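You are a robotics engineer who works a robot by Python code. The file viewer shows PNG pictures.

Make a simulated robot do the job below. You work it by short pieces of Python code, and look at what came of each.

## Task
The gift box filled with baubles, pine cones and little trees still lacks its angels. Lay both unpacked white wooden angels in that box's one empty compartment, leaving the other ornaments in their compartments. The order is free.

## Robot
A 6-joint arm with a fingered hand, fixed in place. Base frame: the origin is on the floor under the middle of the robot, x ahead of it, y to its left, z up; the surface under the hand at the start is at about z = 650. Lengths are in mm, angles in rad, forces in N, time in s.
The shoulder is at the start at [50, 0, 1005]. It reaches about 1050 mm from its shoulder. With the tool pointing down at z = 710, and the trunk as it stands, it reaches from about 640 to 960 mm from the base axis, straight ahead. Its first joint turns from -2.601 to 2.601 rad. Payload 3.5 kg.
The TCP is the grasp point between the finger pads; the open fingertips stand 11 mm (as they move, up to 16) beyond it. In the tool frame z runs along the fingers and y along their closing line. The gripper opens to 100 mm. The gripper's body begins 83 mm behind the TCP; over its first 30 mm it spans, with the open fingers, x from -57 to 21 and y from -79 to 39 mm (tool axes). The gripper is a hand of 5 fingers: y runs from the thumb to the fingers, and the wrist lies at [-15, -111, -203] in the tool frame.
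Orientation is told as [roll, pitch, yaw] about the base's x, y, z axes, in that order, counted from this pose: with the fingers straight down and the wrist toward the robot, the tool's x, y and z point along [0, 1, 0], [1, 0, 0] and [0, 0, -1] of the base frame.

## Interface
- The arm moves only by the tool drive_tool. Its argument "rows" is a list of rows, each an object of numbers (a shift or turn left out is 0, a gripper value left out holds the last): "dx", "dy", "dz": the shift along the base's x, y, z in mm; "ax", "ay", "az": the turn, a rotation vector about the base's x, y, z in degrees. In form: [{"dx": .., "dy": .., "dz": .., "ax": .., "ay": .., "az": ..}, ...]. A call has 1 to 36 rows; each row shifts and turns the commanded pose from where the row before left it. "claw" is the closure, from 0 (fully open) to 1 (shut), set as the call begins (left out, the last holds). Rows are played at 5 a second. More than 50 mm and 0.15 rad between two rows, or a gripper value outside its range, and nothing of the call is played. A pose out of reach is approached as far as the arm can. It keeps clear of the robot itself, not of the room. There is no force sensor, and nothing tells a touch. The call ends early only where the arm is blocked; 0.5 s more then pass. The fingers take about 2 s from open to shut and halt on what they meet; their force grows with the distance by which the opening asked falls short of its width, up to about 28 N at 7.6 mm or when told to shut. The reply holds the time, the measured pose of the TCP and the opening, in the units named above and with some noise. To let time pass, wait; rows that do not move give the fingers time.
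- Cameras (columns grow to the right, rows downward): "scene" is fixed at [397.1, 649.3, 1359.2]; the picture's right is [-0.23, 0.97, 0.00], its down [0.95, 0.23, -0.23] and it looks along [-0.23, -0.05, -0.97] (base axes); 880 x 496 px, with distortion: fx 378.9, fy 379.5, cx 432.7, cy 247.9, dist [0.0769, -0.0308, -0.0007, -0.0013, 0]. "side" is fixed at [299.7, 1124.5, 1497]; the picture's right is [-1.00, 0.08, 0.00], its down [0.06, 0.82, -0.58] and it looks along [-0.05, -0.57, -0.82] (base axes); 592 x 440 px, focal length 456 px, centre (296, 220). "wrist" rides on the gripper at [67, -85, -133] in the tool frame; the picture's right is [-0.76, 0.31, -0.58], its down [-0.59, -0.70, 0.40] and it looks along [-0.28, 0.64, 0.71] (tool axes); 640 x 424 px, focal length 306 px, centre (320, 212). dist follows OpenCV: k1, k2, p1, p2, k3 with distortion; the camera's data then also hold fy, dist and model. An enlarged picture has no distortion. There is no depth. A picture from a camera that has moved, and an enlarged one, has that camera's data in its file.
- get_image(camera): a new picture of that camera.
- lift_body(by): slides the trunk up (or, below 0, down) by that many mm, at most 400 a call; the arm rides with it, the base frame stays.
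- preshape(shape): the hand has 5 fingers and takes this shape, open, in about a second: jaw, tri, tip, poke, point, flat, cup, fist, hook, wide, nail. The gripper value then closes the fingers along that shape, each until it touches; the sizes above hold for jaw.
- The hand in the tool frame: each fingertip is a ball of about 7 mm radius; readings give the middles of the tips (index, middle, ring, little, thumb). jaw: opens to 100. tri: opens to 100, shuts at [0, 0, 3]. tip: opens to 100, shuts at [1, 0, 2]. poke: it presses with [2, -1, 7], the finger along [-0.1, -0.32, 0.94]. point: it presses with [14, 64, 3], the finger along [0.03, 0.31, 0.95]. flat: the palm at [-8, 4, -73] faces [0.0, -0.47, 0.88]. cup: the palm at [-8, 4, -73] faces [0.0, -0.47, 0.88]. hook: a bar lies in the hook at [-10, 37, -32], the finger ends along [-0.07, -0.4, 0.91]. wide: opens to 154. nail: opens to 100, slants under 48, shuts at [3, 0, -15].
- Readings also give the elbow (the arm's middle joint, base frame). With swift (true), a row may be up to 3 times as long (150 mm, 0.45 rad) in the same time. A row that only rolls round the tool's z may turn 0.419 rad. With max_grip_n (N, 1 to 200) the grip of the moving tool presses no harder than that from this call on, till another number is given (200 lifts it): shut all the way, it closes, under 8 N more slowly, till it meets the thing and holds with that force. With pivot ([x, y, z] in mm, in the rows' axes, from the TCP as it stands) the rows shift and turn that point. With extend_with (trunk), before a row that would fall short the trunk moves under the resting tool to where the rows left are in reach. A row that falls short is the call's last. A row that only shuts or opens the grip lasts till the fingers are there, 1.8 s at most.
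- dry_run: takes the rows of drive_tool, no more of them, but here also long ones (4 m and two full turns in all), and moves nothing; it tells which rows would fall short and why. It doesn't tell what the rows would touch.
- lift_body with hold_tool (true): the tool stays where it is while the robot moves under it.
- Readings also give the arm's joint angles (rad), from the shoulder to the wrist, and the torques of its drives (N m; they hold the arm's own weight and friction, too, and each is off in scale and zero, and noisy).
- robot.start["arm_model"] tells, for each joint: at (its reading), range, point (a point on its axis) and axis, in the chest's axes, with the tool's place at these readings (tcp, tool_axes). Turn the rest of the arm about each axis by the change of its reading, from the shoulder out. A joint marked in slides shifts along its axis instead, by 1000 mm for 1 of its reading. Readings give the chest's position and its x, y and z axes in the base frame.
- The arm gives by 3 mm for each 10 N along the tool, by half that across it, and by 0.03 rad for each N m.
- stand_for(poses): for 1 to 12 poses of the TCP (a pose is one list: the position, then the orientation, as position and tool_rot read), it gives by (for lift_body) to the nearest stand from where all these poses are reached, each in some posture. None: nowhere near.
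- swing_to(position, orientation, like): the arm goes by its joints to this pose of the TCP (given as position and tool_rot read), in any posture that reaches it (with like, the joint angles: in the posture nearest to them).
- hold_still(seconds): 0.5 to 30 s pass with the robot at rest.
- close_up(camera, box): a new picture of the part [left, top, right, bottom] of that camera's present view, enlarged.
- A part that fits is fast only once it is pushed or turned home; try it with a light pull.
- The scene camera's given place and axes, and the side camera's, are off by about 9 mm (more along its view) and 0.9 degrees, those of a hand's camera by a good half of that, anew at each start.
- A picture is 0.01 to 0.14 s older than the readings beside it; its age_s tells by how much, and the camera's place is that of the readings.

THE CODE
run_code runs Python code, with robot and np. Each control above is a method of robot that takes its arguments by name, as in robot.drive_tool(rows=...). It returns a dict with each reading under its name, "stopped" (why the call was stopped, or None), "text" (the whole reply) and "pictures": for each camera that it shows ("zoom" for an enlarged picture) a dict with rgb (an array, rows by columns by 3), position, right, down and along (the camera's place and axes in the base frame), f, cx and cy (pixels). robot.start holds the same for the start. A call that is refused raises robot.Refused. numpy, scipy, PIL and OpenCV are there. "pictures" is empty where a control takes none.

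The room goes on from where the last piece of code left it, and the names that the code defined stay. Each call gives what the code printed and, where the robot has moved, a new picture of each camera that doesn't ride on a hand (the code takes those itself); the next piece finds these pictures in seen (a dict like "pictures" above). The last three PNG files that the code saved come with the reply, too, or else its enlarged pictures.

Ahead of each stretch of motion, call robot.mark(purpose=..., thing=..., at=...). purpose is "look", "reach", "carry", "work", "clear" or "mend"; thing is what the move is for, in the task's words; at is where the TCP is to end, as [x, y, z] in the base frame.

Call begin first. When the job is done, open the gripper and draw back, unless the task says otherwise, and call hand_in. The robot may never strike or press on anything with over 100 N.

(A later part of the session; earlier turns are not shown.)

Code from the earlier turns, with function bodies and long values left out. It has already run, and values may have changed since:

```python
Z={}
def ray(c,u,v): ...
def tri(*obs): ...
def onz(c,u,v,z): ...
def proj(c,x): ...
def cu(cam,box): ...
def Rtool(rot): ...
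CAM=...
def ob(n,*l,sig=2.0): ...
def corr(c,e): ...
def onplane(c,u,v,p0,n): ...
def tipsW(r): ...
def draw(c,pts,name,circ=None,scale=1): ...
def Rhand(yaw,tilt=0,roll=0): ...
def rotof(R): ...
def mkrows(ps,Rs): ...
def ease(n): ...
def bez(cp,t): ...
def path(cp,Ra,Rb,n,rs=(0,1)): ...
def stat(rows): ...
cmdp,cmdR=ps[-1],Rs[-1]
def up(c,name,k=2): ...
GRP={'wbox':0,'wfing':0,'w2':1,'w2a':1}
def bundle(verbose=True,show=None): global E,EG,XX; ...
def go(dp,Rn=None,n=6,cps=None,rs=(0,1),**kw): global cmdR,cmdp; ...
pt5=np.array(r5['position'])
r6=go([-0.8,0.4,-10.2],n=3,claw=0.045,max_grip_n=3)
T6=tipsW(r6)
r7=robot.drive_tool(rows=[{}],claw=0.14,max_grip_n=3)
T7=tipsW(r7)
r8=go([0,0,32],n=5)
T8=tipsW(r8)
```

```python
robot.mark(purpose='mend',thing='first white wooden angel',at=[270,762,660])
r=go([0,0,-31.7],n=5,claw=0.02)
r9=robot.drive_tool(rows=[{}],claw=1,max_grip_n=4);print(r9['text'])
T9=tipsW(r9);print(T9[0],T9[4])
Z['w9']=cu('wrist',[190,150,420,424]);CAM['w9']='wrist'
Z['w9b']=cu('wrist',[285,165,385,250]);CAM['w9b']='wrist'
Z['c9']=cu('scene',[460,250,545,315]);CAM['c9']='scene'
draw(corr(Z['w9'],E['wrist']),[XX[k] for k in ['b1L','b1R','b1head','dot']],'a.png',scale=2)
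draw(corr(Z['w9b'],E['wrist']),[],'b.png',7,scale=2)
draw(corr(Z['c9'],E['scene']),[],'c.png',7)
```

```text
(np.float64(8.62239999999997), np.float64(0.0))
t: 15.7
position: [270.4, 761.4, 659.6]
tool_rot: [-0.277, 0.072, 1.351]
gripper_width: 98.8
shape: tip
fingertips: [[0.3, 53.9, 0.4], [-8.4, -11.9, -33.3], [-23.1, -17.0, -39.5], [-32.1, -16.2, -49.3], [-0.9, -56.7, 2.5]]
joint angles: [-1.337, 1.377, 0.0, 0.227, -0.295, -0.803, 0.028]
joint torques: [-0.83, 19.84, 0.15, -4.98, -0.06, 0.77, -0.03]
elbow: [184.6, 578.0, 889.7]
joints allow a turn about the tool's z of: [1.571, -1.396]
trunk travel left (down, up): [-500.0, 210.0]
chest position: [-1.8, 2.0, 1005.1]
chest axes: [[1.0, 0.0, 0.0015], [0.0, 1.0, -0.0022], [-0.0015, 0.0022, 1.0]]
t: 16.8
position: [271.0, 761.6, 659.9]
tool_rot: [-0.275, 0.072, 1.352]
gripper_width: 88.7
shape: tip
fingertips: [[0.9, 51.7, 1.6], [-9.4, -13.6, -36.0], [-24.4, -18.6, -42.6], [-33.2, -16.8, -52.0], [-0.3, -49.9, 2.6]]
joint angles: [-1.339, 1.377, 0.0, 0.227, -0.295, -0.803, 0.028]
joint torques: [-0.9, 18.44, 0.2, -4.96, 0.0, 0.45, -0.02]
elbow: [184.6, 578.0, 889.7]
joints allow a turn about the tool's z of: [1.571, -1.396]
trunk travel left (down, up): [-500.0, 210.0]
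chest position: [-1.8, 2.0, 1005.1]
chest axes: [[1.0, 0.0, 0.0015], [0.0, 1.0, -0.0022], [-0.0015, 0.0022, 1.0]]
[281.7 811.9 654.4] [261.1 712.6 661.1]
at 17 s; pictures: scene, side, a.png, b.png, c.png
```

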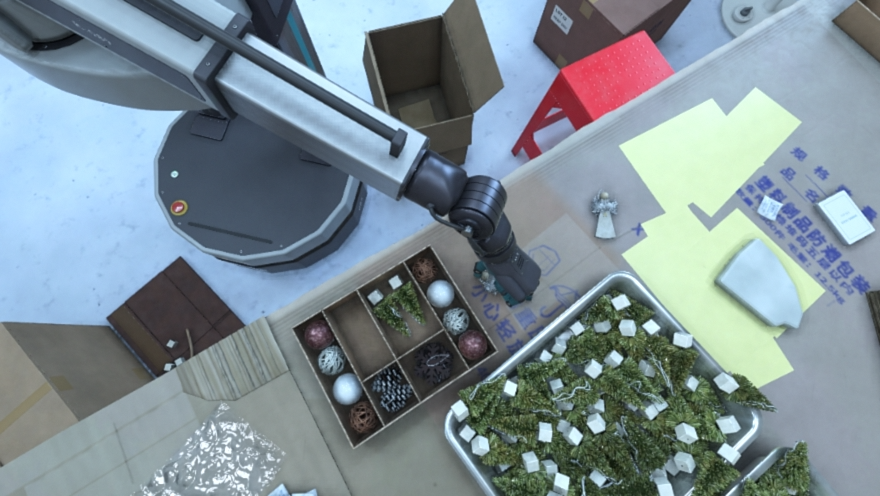

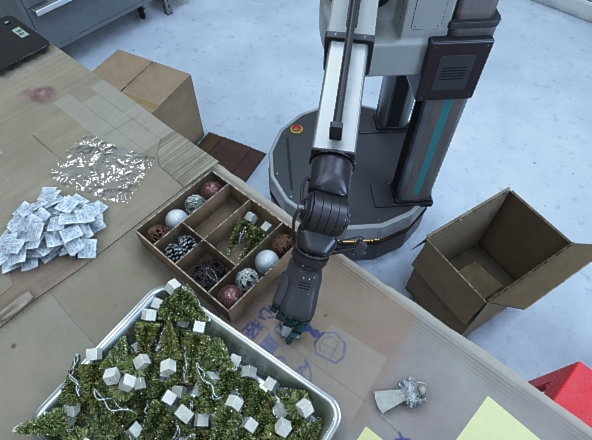

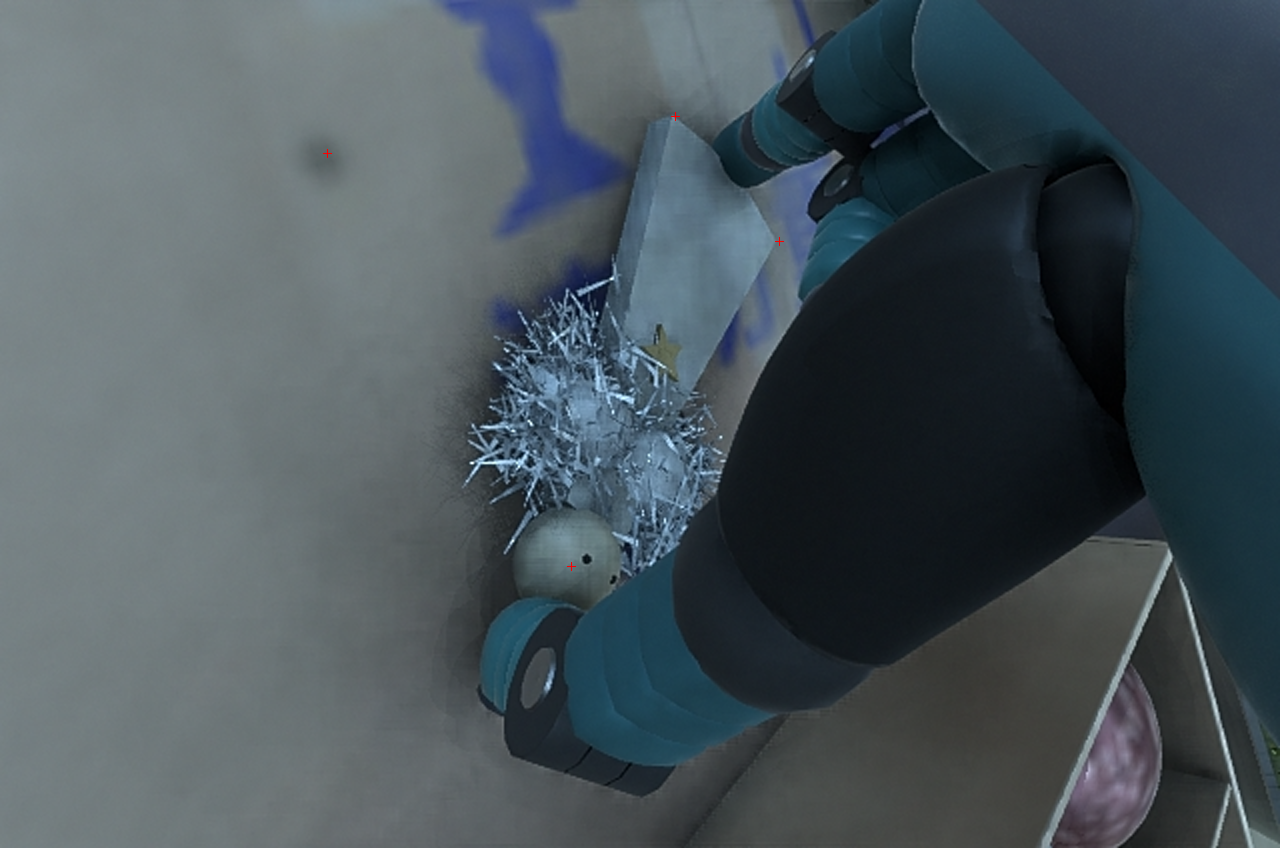

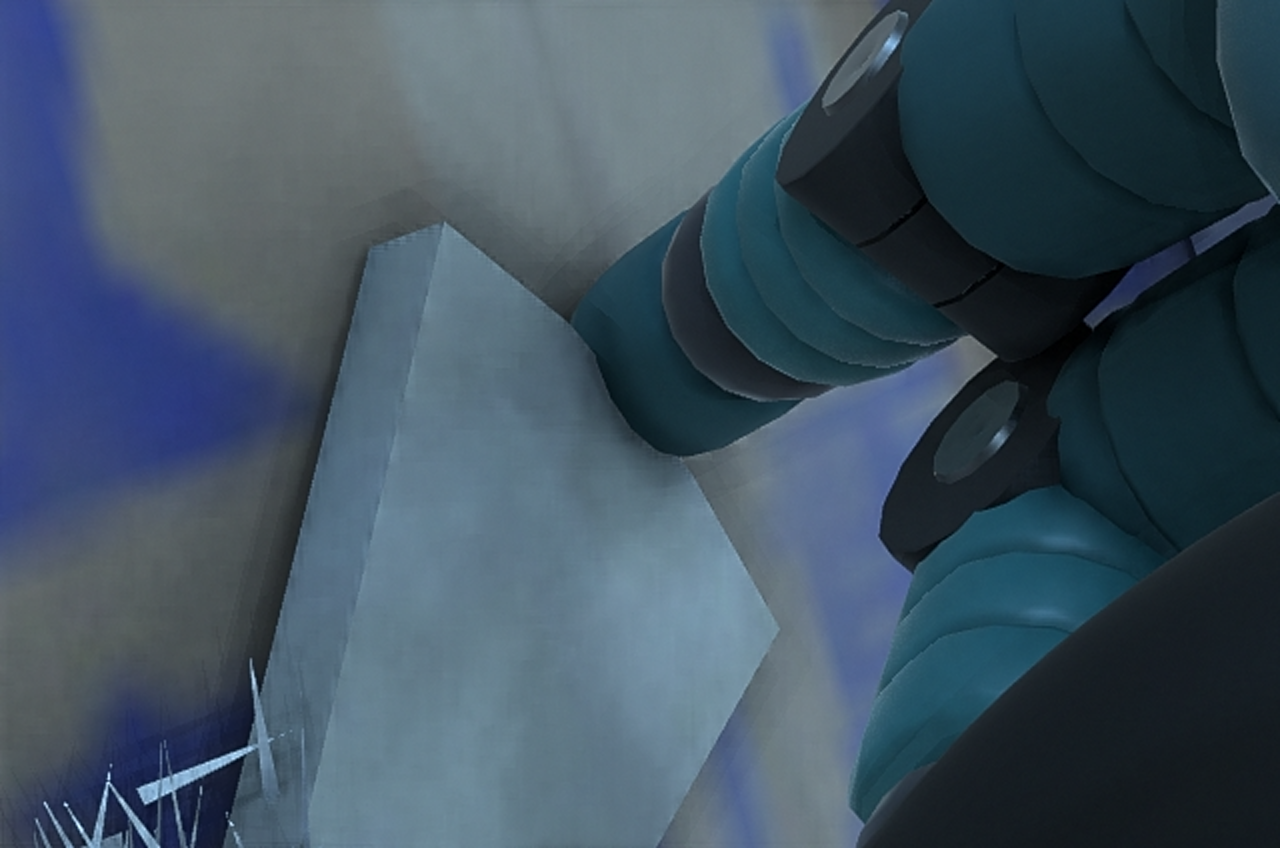

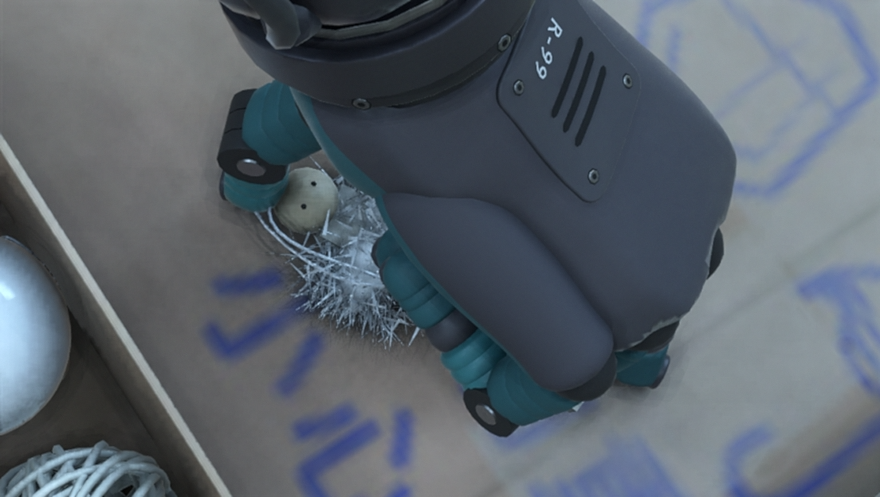

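```python
robot.mark(purpose='carry',thing='first white wooden angel',at=[418,536,664])
r10=go([0,0,25],n=4)
T10=tipsW(r10);print(T10[0],T10[4])
Z['w10']=cu('wrist',[190,150,420,424]);CAM['w10']='wrist'
Z['w10b']=cu('wrist',[285,165,385,250]);CAM['w10b']='wrist'
Z['c10']=cu('scene',[460,250,545,315]);CAM['c10']='scene'
draw(corr(Z['w10'],E['wrist']),[],'a.png',scale=2)
draw(corr(Z['w10b'],E['wrist']),[],'b.png',7,scale=2)
draw(corr(Z['c10'],E['scene']),[],'c.png',7)
```

```text
(np.float64(8.0078125), np.float64(0.0))
t: 18.0
position: [270.3, 761.9, 686.0]
tool_rot: [-0.275, 0.072, 1.352]
gripper_width: 86.4
shape: tip
fingertips: [[0.9, 51.7, 1.6], [-8.6, -14.2, -42.6], [-23.0, -19.3, -49.2], [-31.7, -17.0, -58.5], [0.3, -48.9, 3.0]]
joint angles: [-1.337, 1.41, 0.0, 0.222, -0.284, -0.834, 0.014]
joint torques: [-0.13, 19.32, -0.77, -3.9, 0.0, 0.74, -0.04]
elbow: [189.2, 578.0, 912.0]
joints allow a turn about the tool's z of: [1.571, -1.396]
trunk travel left (down, up): [-500.0, 210.0]
chest position: [-1.8, 2.0, 1005.1]
chest axes: [[1.0, 0.0, 0.0015], [0.0, 1.0, -0.0022], [-0.0015, 0.0022, 1.0]]
[281.  812.2 680.5] [260.2 714.  686.6]
at 18 s; pictures: scene, side, a.png, b.png, c.png
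```

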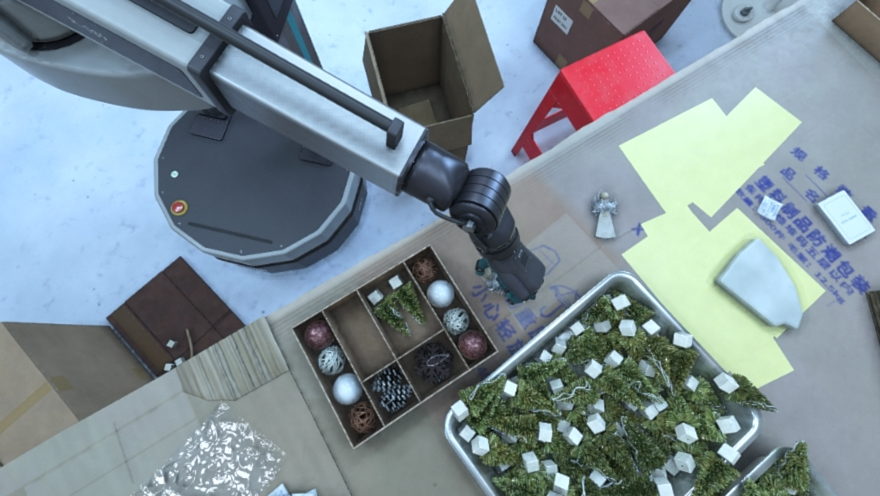

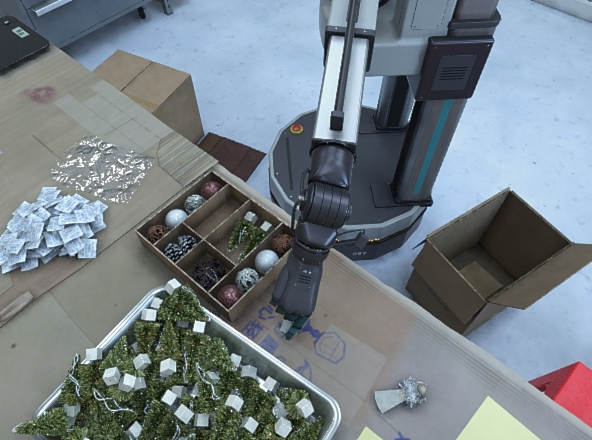

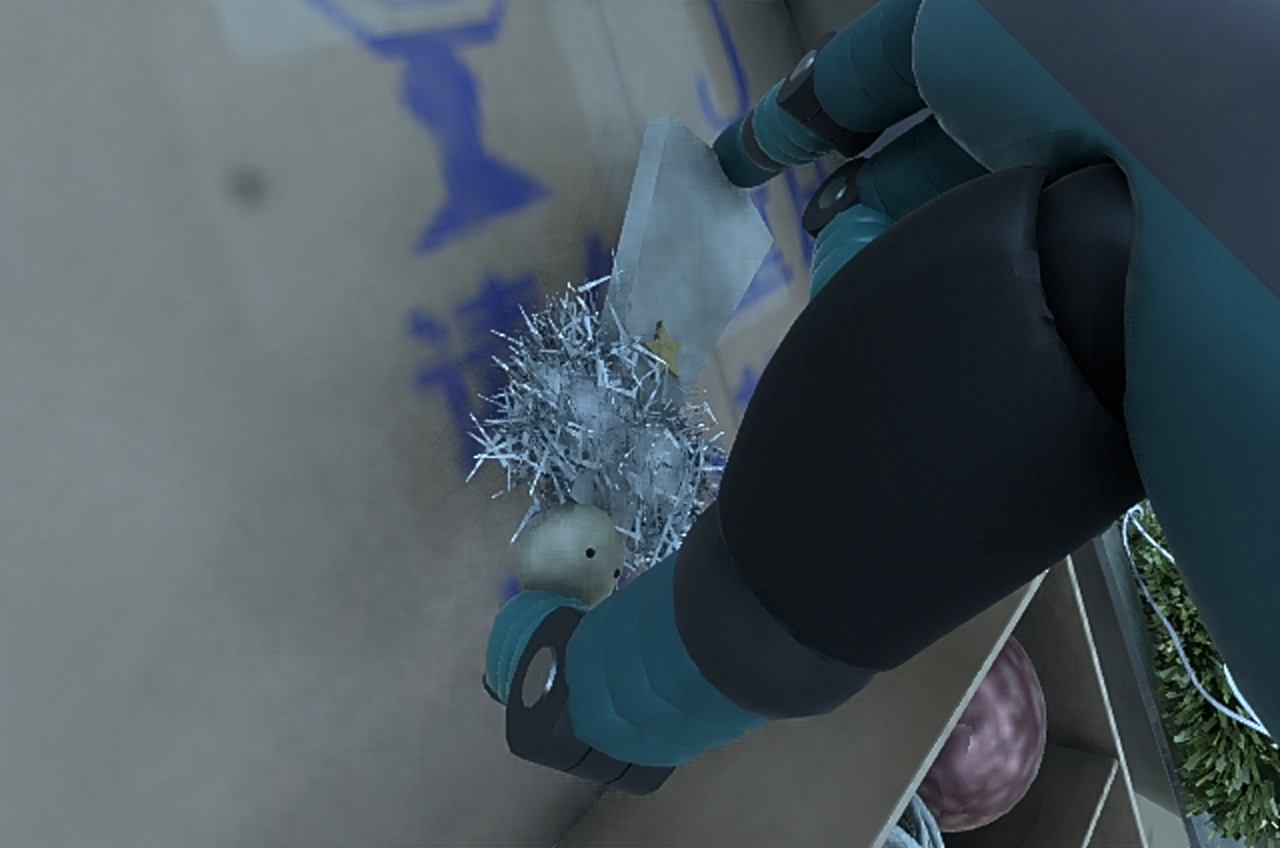

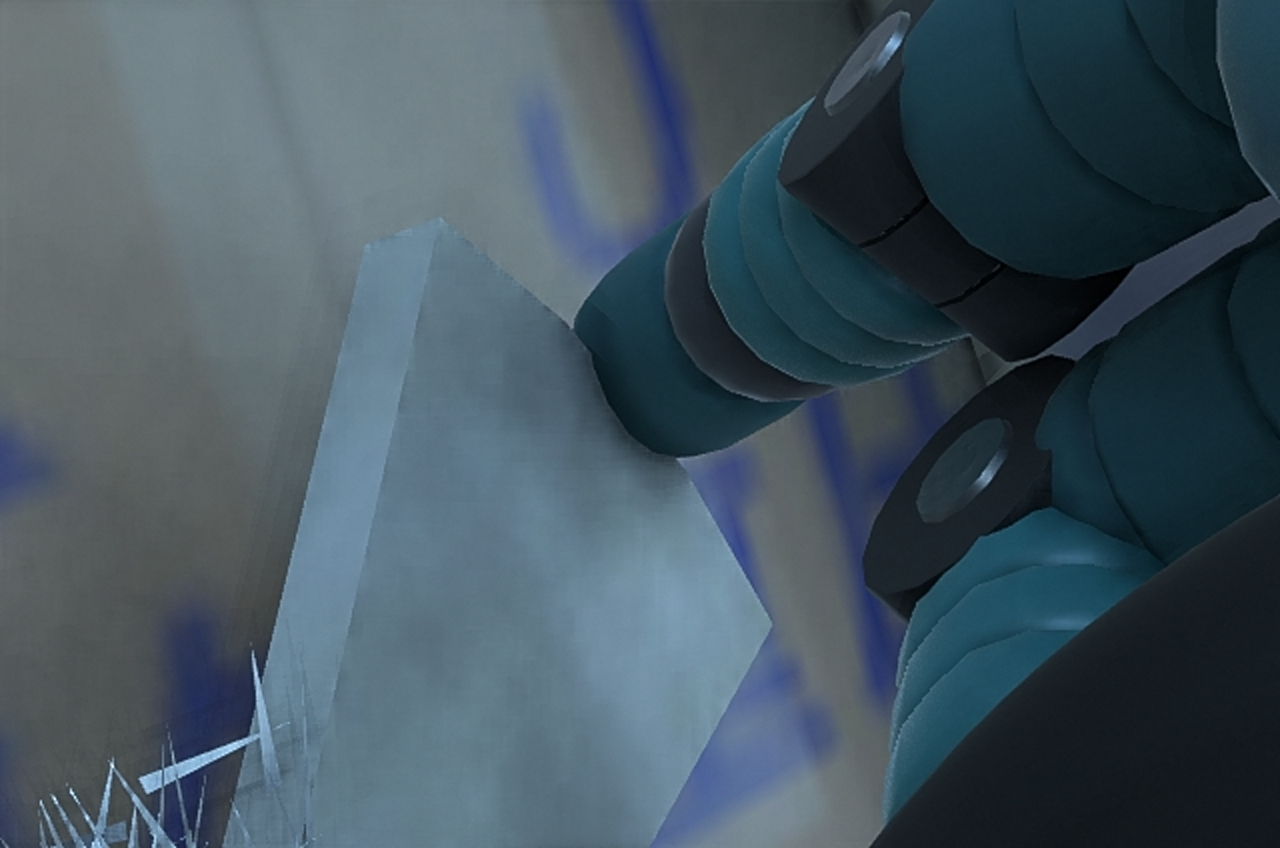

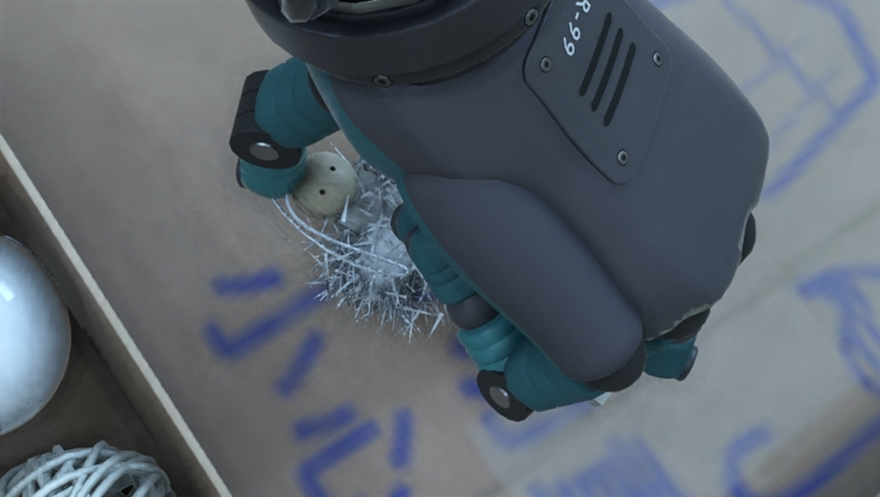

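```python
cs5=corr(Z['s5'],E['side']);cc5=corr(Z['c5'],E['scene']);cw5=corr(Z['w5'],E['wrist'])
a=np.radians(77.6);ey=np.array([np.cos(a),np.sin(a),0]);ex=np.array([-np.sin(a),np.cos(a),0])
def loc(x): d=x-pt5;return np.array([d@ex,d@ey,d[2]])
x,e=tri((cs5,257/2,281/2),(cc5,514,437));print('little knuckle corner',loc(x),e)
x,e=tri((cw5,529/2,705/2),(cc5,238,152));print('thumb IP (two opposite pivots)',loc(x),e)
for n,(u,v,y) in {'little c':(257,281,22),'little in':(335,333,22),'ring c':(330,398,30),'mid c':(433,490,36),'ind PIP r':(655,610,52),'ind MCP r':(800,395,32)}.items():
    print(n,loc(onplane(cs5,u/2,v/2,pt5+ey*y,ey)))
Cc=np.mean([XX[k] for k in ['C1','C2','C3','C4']],axis=0);ax_=(XX['C3']+XX['C4']-XX['C1']-XX['C2'])/2
print([XX[k] for k in ['C1','C2','C3','C4','F1']],Cc,np.linalg.norm(ax_),np.degrees(np.arctan2(ax_[1],ax_[0])))
cc=corr(Z['comp'],E['scene']);zt=Cc[2]
draw(cc,[XX[k] for k in ['C1','C2','C3','C4']],'a.png',scale=2)
print(cmdp)
```

```text
little knuckle corner [-41.2  20.1  54.1] [0.1, 0.1]
thumb IP (two opposite pivots) [  0.5 -58.2   5.5] [0.1, 0.1]
little c [-40.8  22.   58.3]
little in [-30.   22.   43.7]
ring c [-29.5  30.   39. ]
mid c [-13.8  36.   24.9]
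ind PIP r [21.  52.  31.8]
ind MCP r [38.2 32.  67.6]
[array([392.5, 462.7, 706.7]), array([345.7, 509.2, 706.8]), array([442.3, 603.9, 706.6]), array([486.6, 559.7, 706.7]), array([391. , 463. , 656.3])] [416.8 533.9 706.7] 135.18159798274783 45.15985662433757
[268.2 762.5 685. ]
at 18 s; pictures: a.png
```

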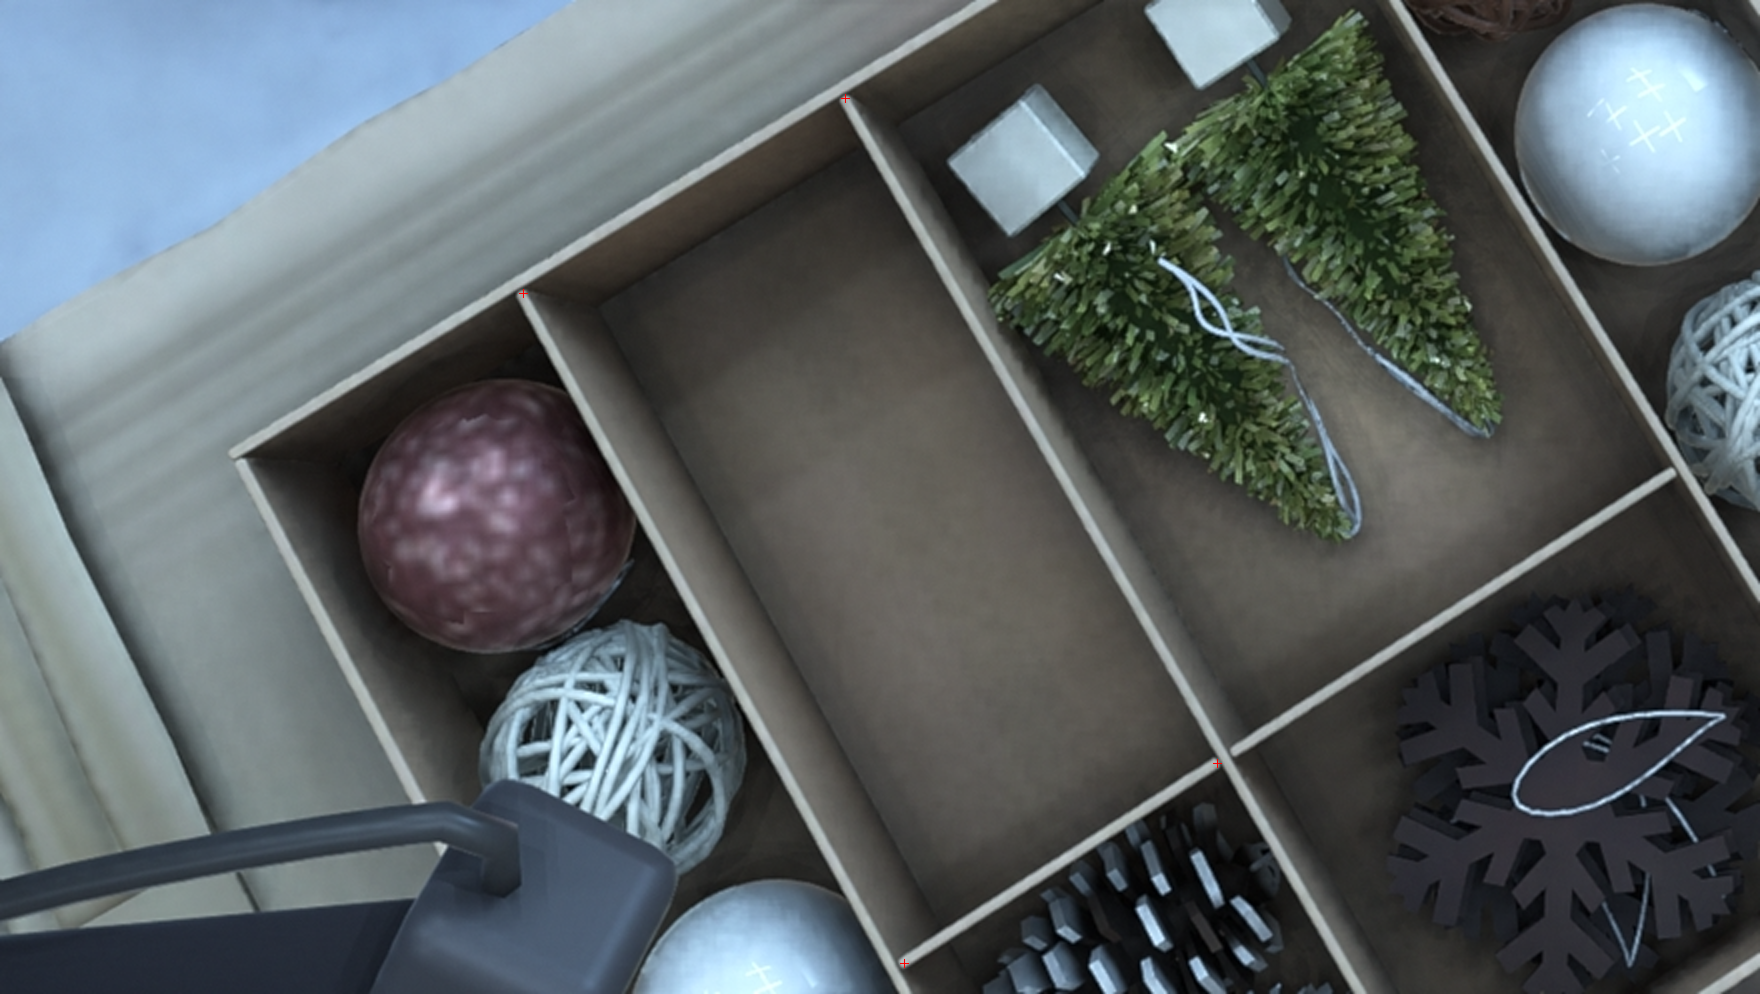

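```python
robot.mark(purpose='carry',thing='first white wooden angel',at=[416.6,536.2,664])
tgt=np.array([414.6,536.9,727.]);d=tgt-cmdp
r11=go(d,Rhand(45.3,16,4),n=14,cps=[[0,0,90],d+[0,0,50]],rs=(0.1,0.9))
T11=tipsW(r11);print(T11[0],T11[4])
Z['w11']=robot.get_image(camera='wrist')['pictures']['wrist'];CAM['w11']='wrist';GRP['w11']=4
Z['c11']=cu('scene',[300,270,430,390]);CAM['c11']='scene'
Z['s11']=cu('side',[165,160,275,260]);CAM['s11']='side'
CC=[XX[k] for k in ['C1','C2','C3','C4']]
draw(corr(Z['w11'],E['wrist']),CC+[XX['G'],XX['B4']],'a.png',scale=2)
draw(corr(Z['c11'],E['scene']),CC,'b.png',scale=2)
draw(corr(Z['s11'],E['side']),CC,'c.png',scale=2)
```

```text
(np.float64(39.25286948870053), np.float64(3.9433309037900965))
t: 21.4
position: [418.2, 536.0, 726.6]
tool_rot: [-0.28, 0.067, 0.791]
gripper_width: 34.3
shape: tip
fingertips: [[0.2, 20.6, 4.3], [-9.0, -12.1, -31.6], [-22.6, -16.9, -41.0], [-33.1, -15.4, -49.0], [0.3, -26.3, 2.7]]
joint angles: [-1.07, 1.445, 0.0, 0.087, -0.452, -0.97, 0.342]
joint torques: [-1.07, 15.91, -0.06, -3.76, -0.29, 0.73, -0.06]
elbow: [272.3, 409.3, 945.5]
joints allow a turn about the tool's z of: [1.92, -1.745]
trunk travel left (down, up): [-500.0, 210.0]
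chest position: [-1.5, 1.6, 1005.1]
chest axes: [[1.0, 0.0, 0.0012], [0.0, 1.0, -0.0018], [-0.0012, 0.0018, 1.0]]
[433.2 549.7 721. ] [399.9 516.9 725.7]
at 22 s; pictures: scene, side, a.png, b.png, c.png
```

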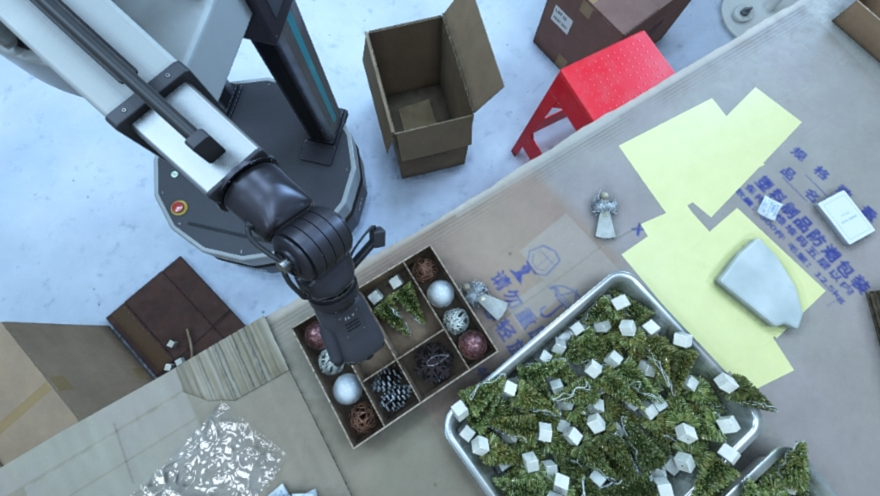

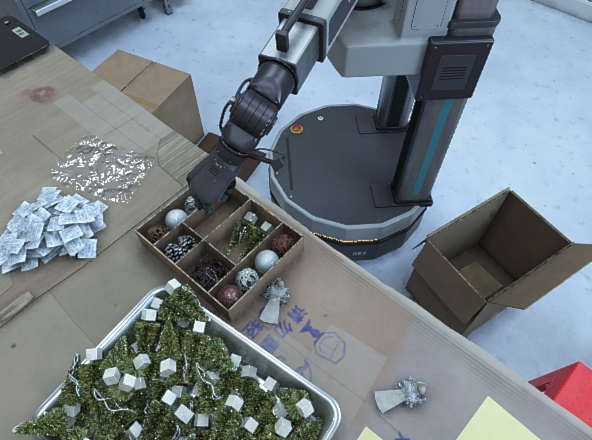

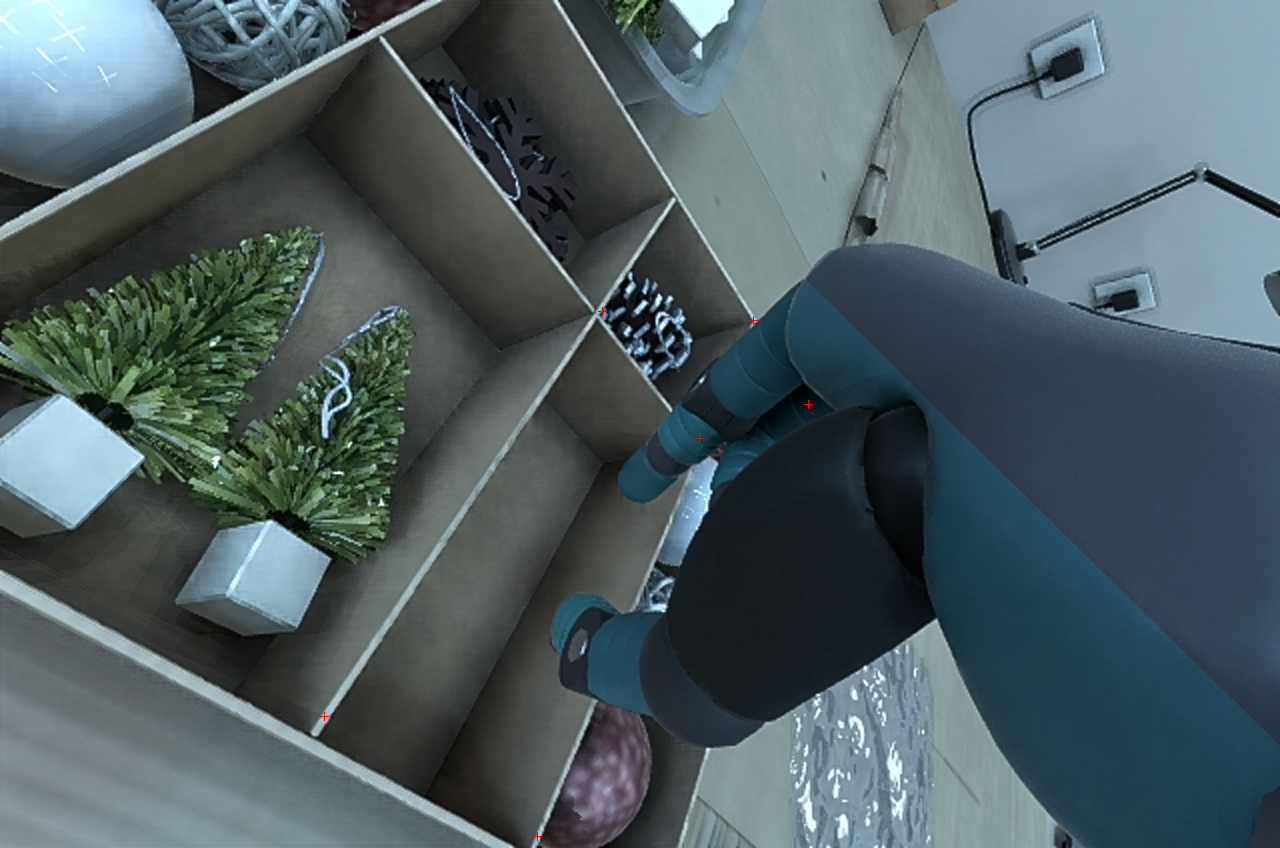

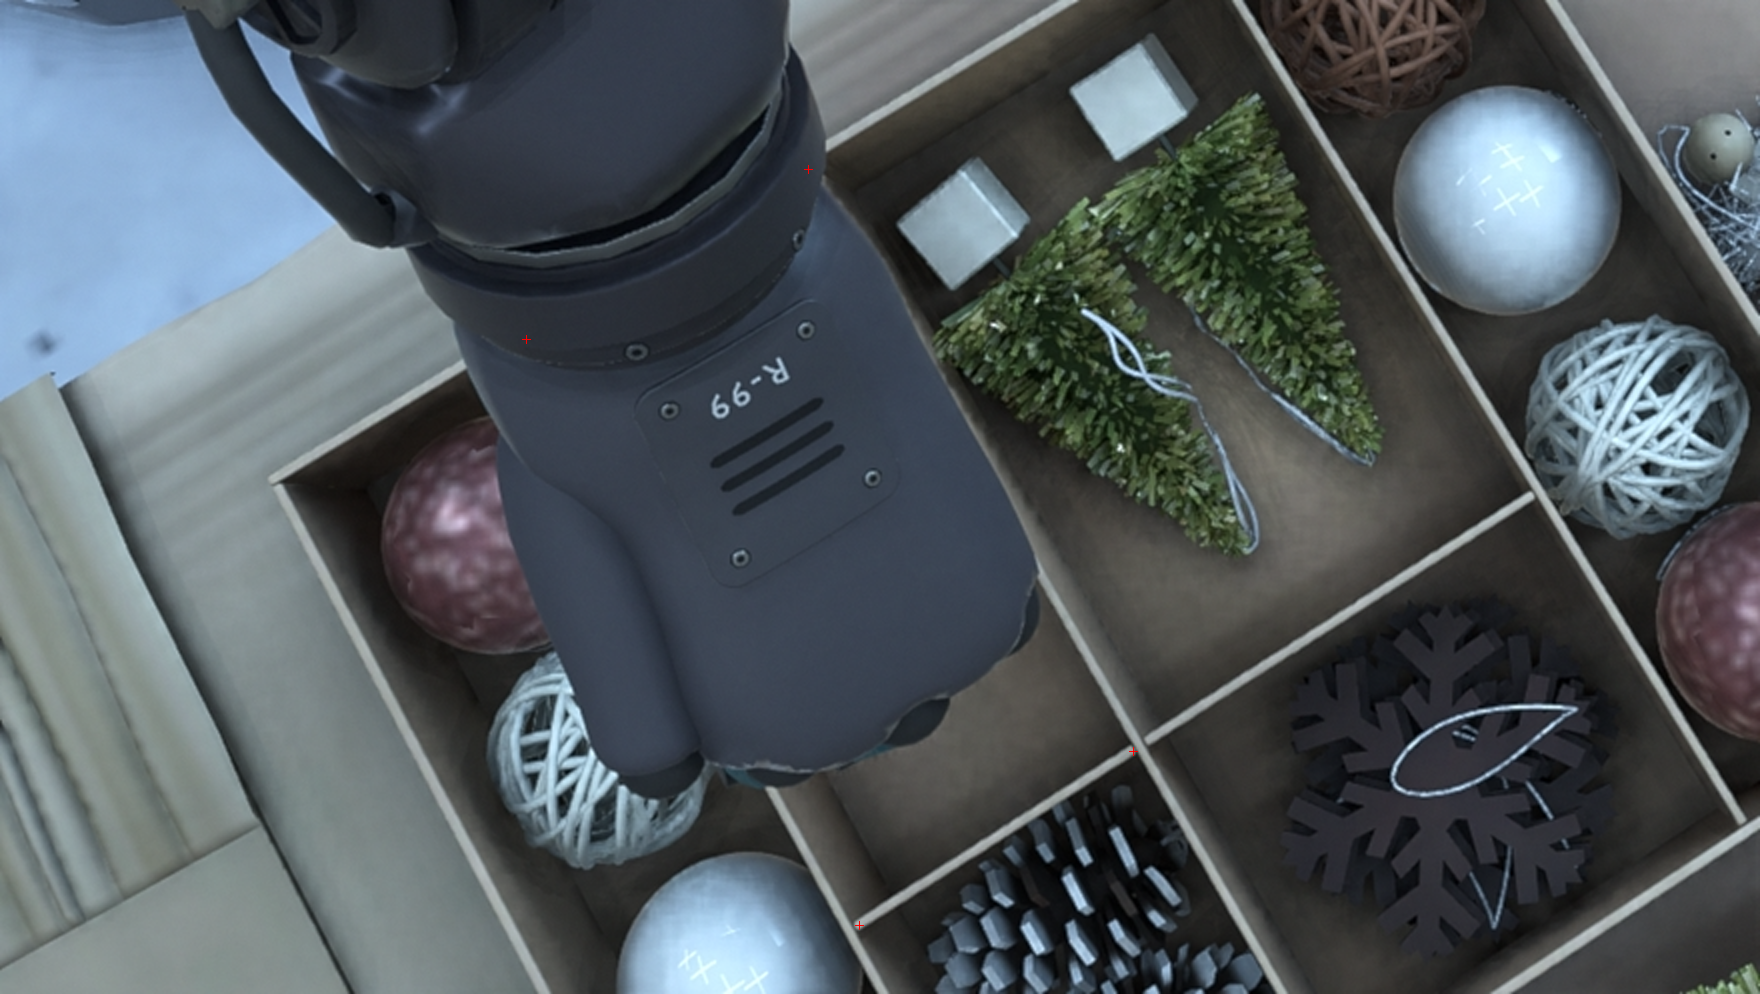

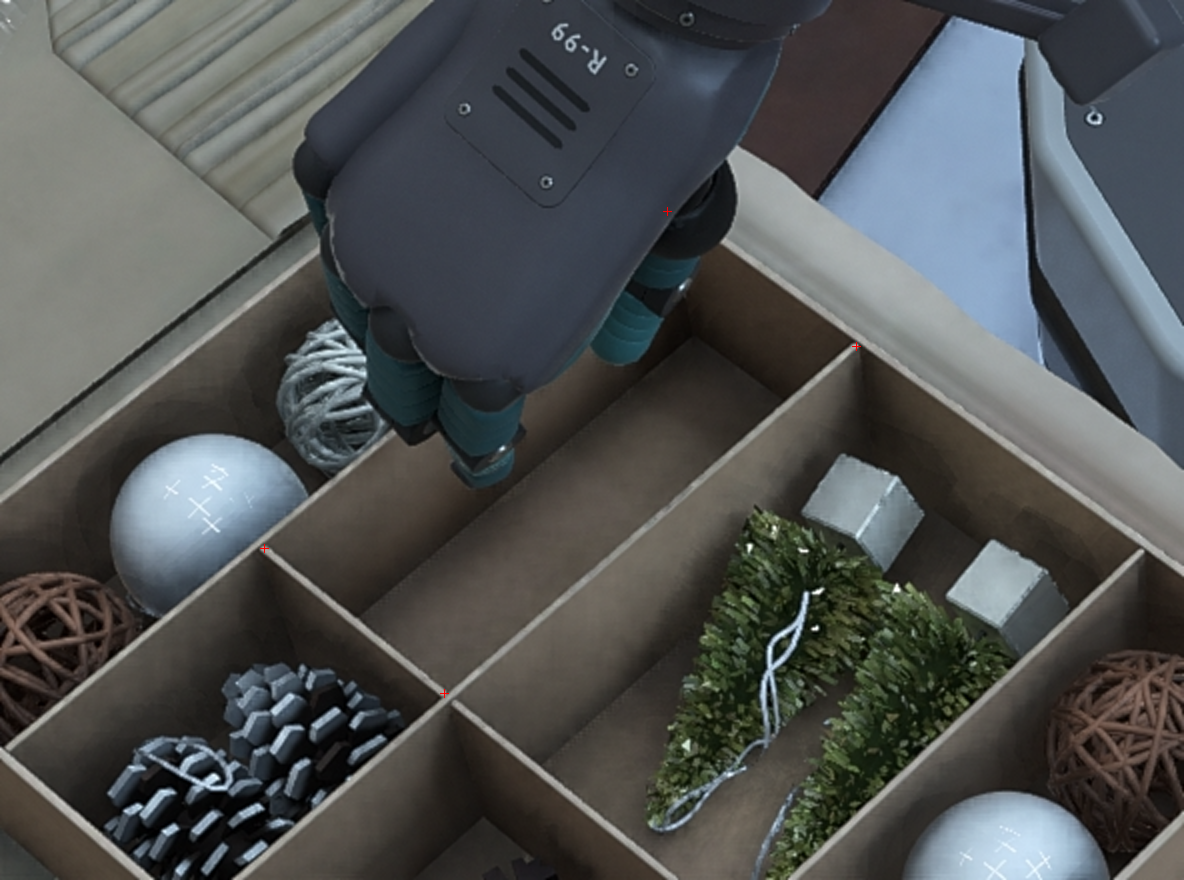

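```python
cw=corr(Z['w11'],E['wrist']);cs=corr(Z['s11'],E['side'])
p11=np.array(r11['position']);R11=Rtool(r11['tool_rot'])
for n,(a_,b_) in {'ttip':((583,622),(622,338)),'tIPpiv':((578,645),(683,290)),'tMCP':((700,685),(695,205)),'itip':((641,480),(483,460)),'iPIPpiv':((700,385),(492,460))}.items():
    x,e=tri((cw,a_[0]/2,a_[1]/2),(cs,b_[0]/2,b_[1]/2));print(n,R11.T@(x-p11),e)
Z['d1']=cu('scene',[445,260,530,340]);CAM['d1']='scene'
Z['sd1']=cu('side',[235,265,315,335]);CAM['sd1']='side'
Z['w12']=robot.get_image(camera='wrist')['pictures']['wrist']
draw(Z['d1'],[],'a.png',scale=2);draw(Z['sd1'],[],'b.png',scale=2);draw(Z['w12'],[],'c.png',scale=2)
```

```text
ttip [ -1.7 -27.    6.2] [0.9, 0.9]
tIPpiv [  5.5 -39.8 -12.5] [0.6, 0.6]
tMCP [ -0.2 -46.8 -46.1] [3.1, 3.1]
itip [-1.7 19.2  5.5] [0.6, 0.6]
iPIPpiv [  9.8  27.9 -30.5] [1.1, 1.1]
at 23 s; pictures: a.png, b.png, c.png
```

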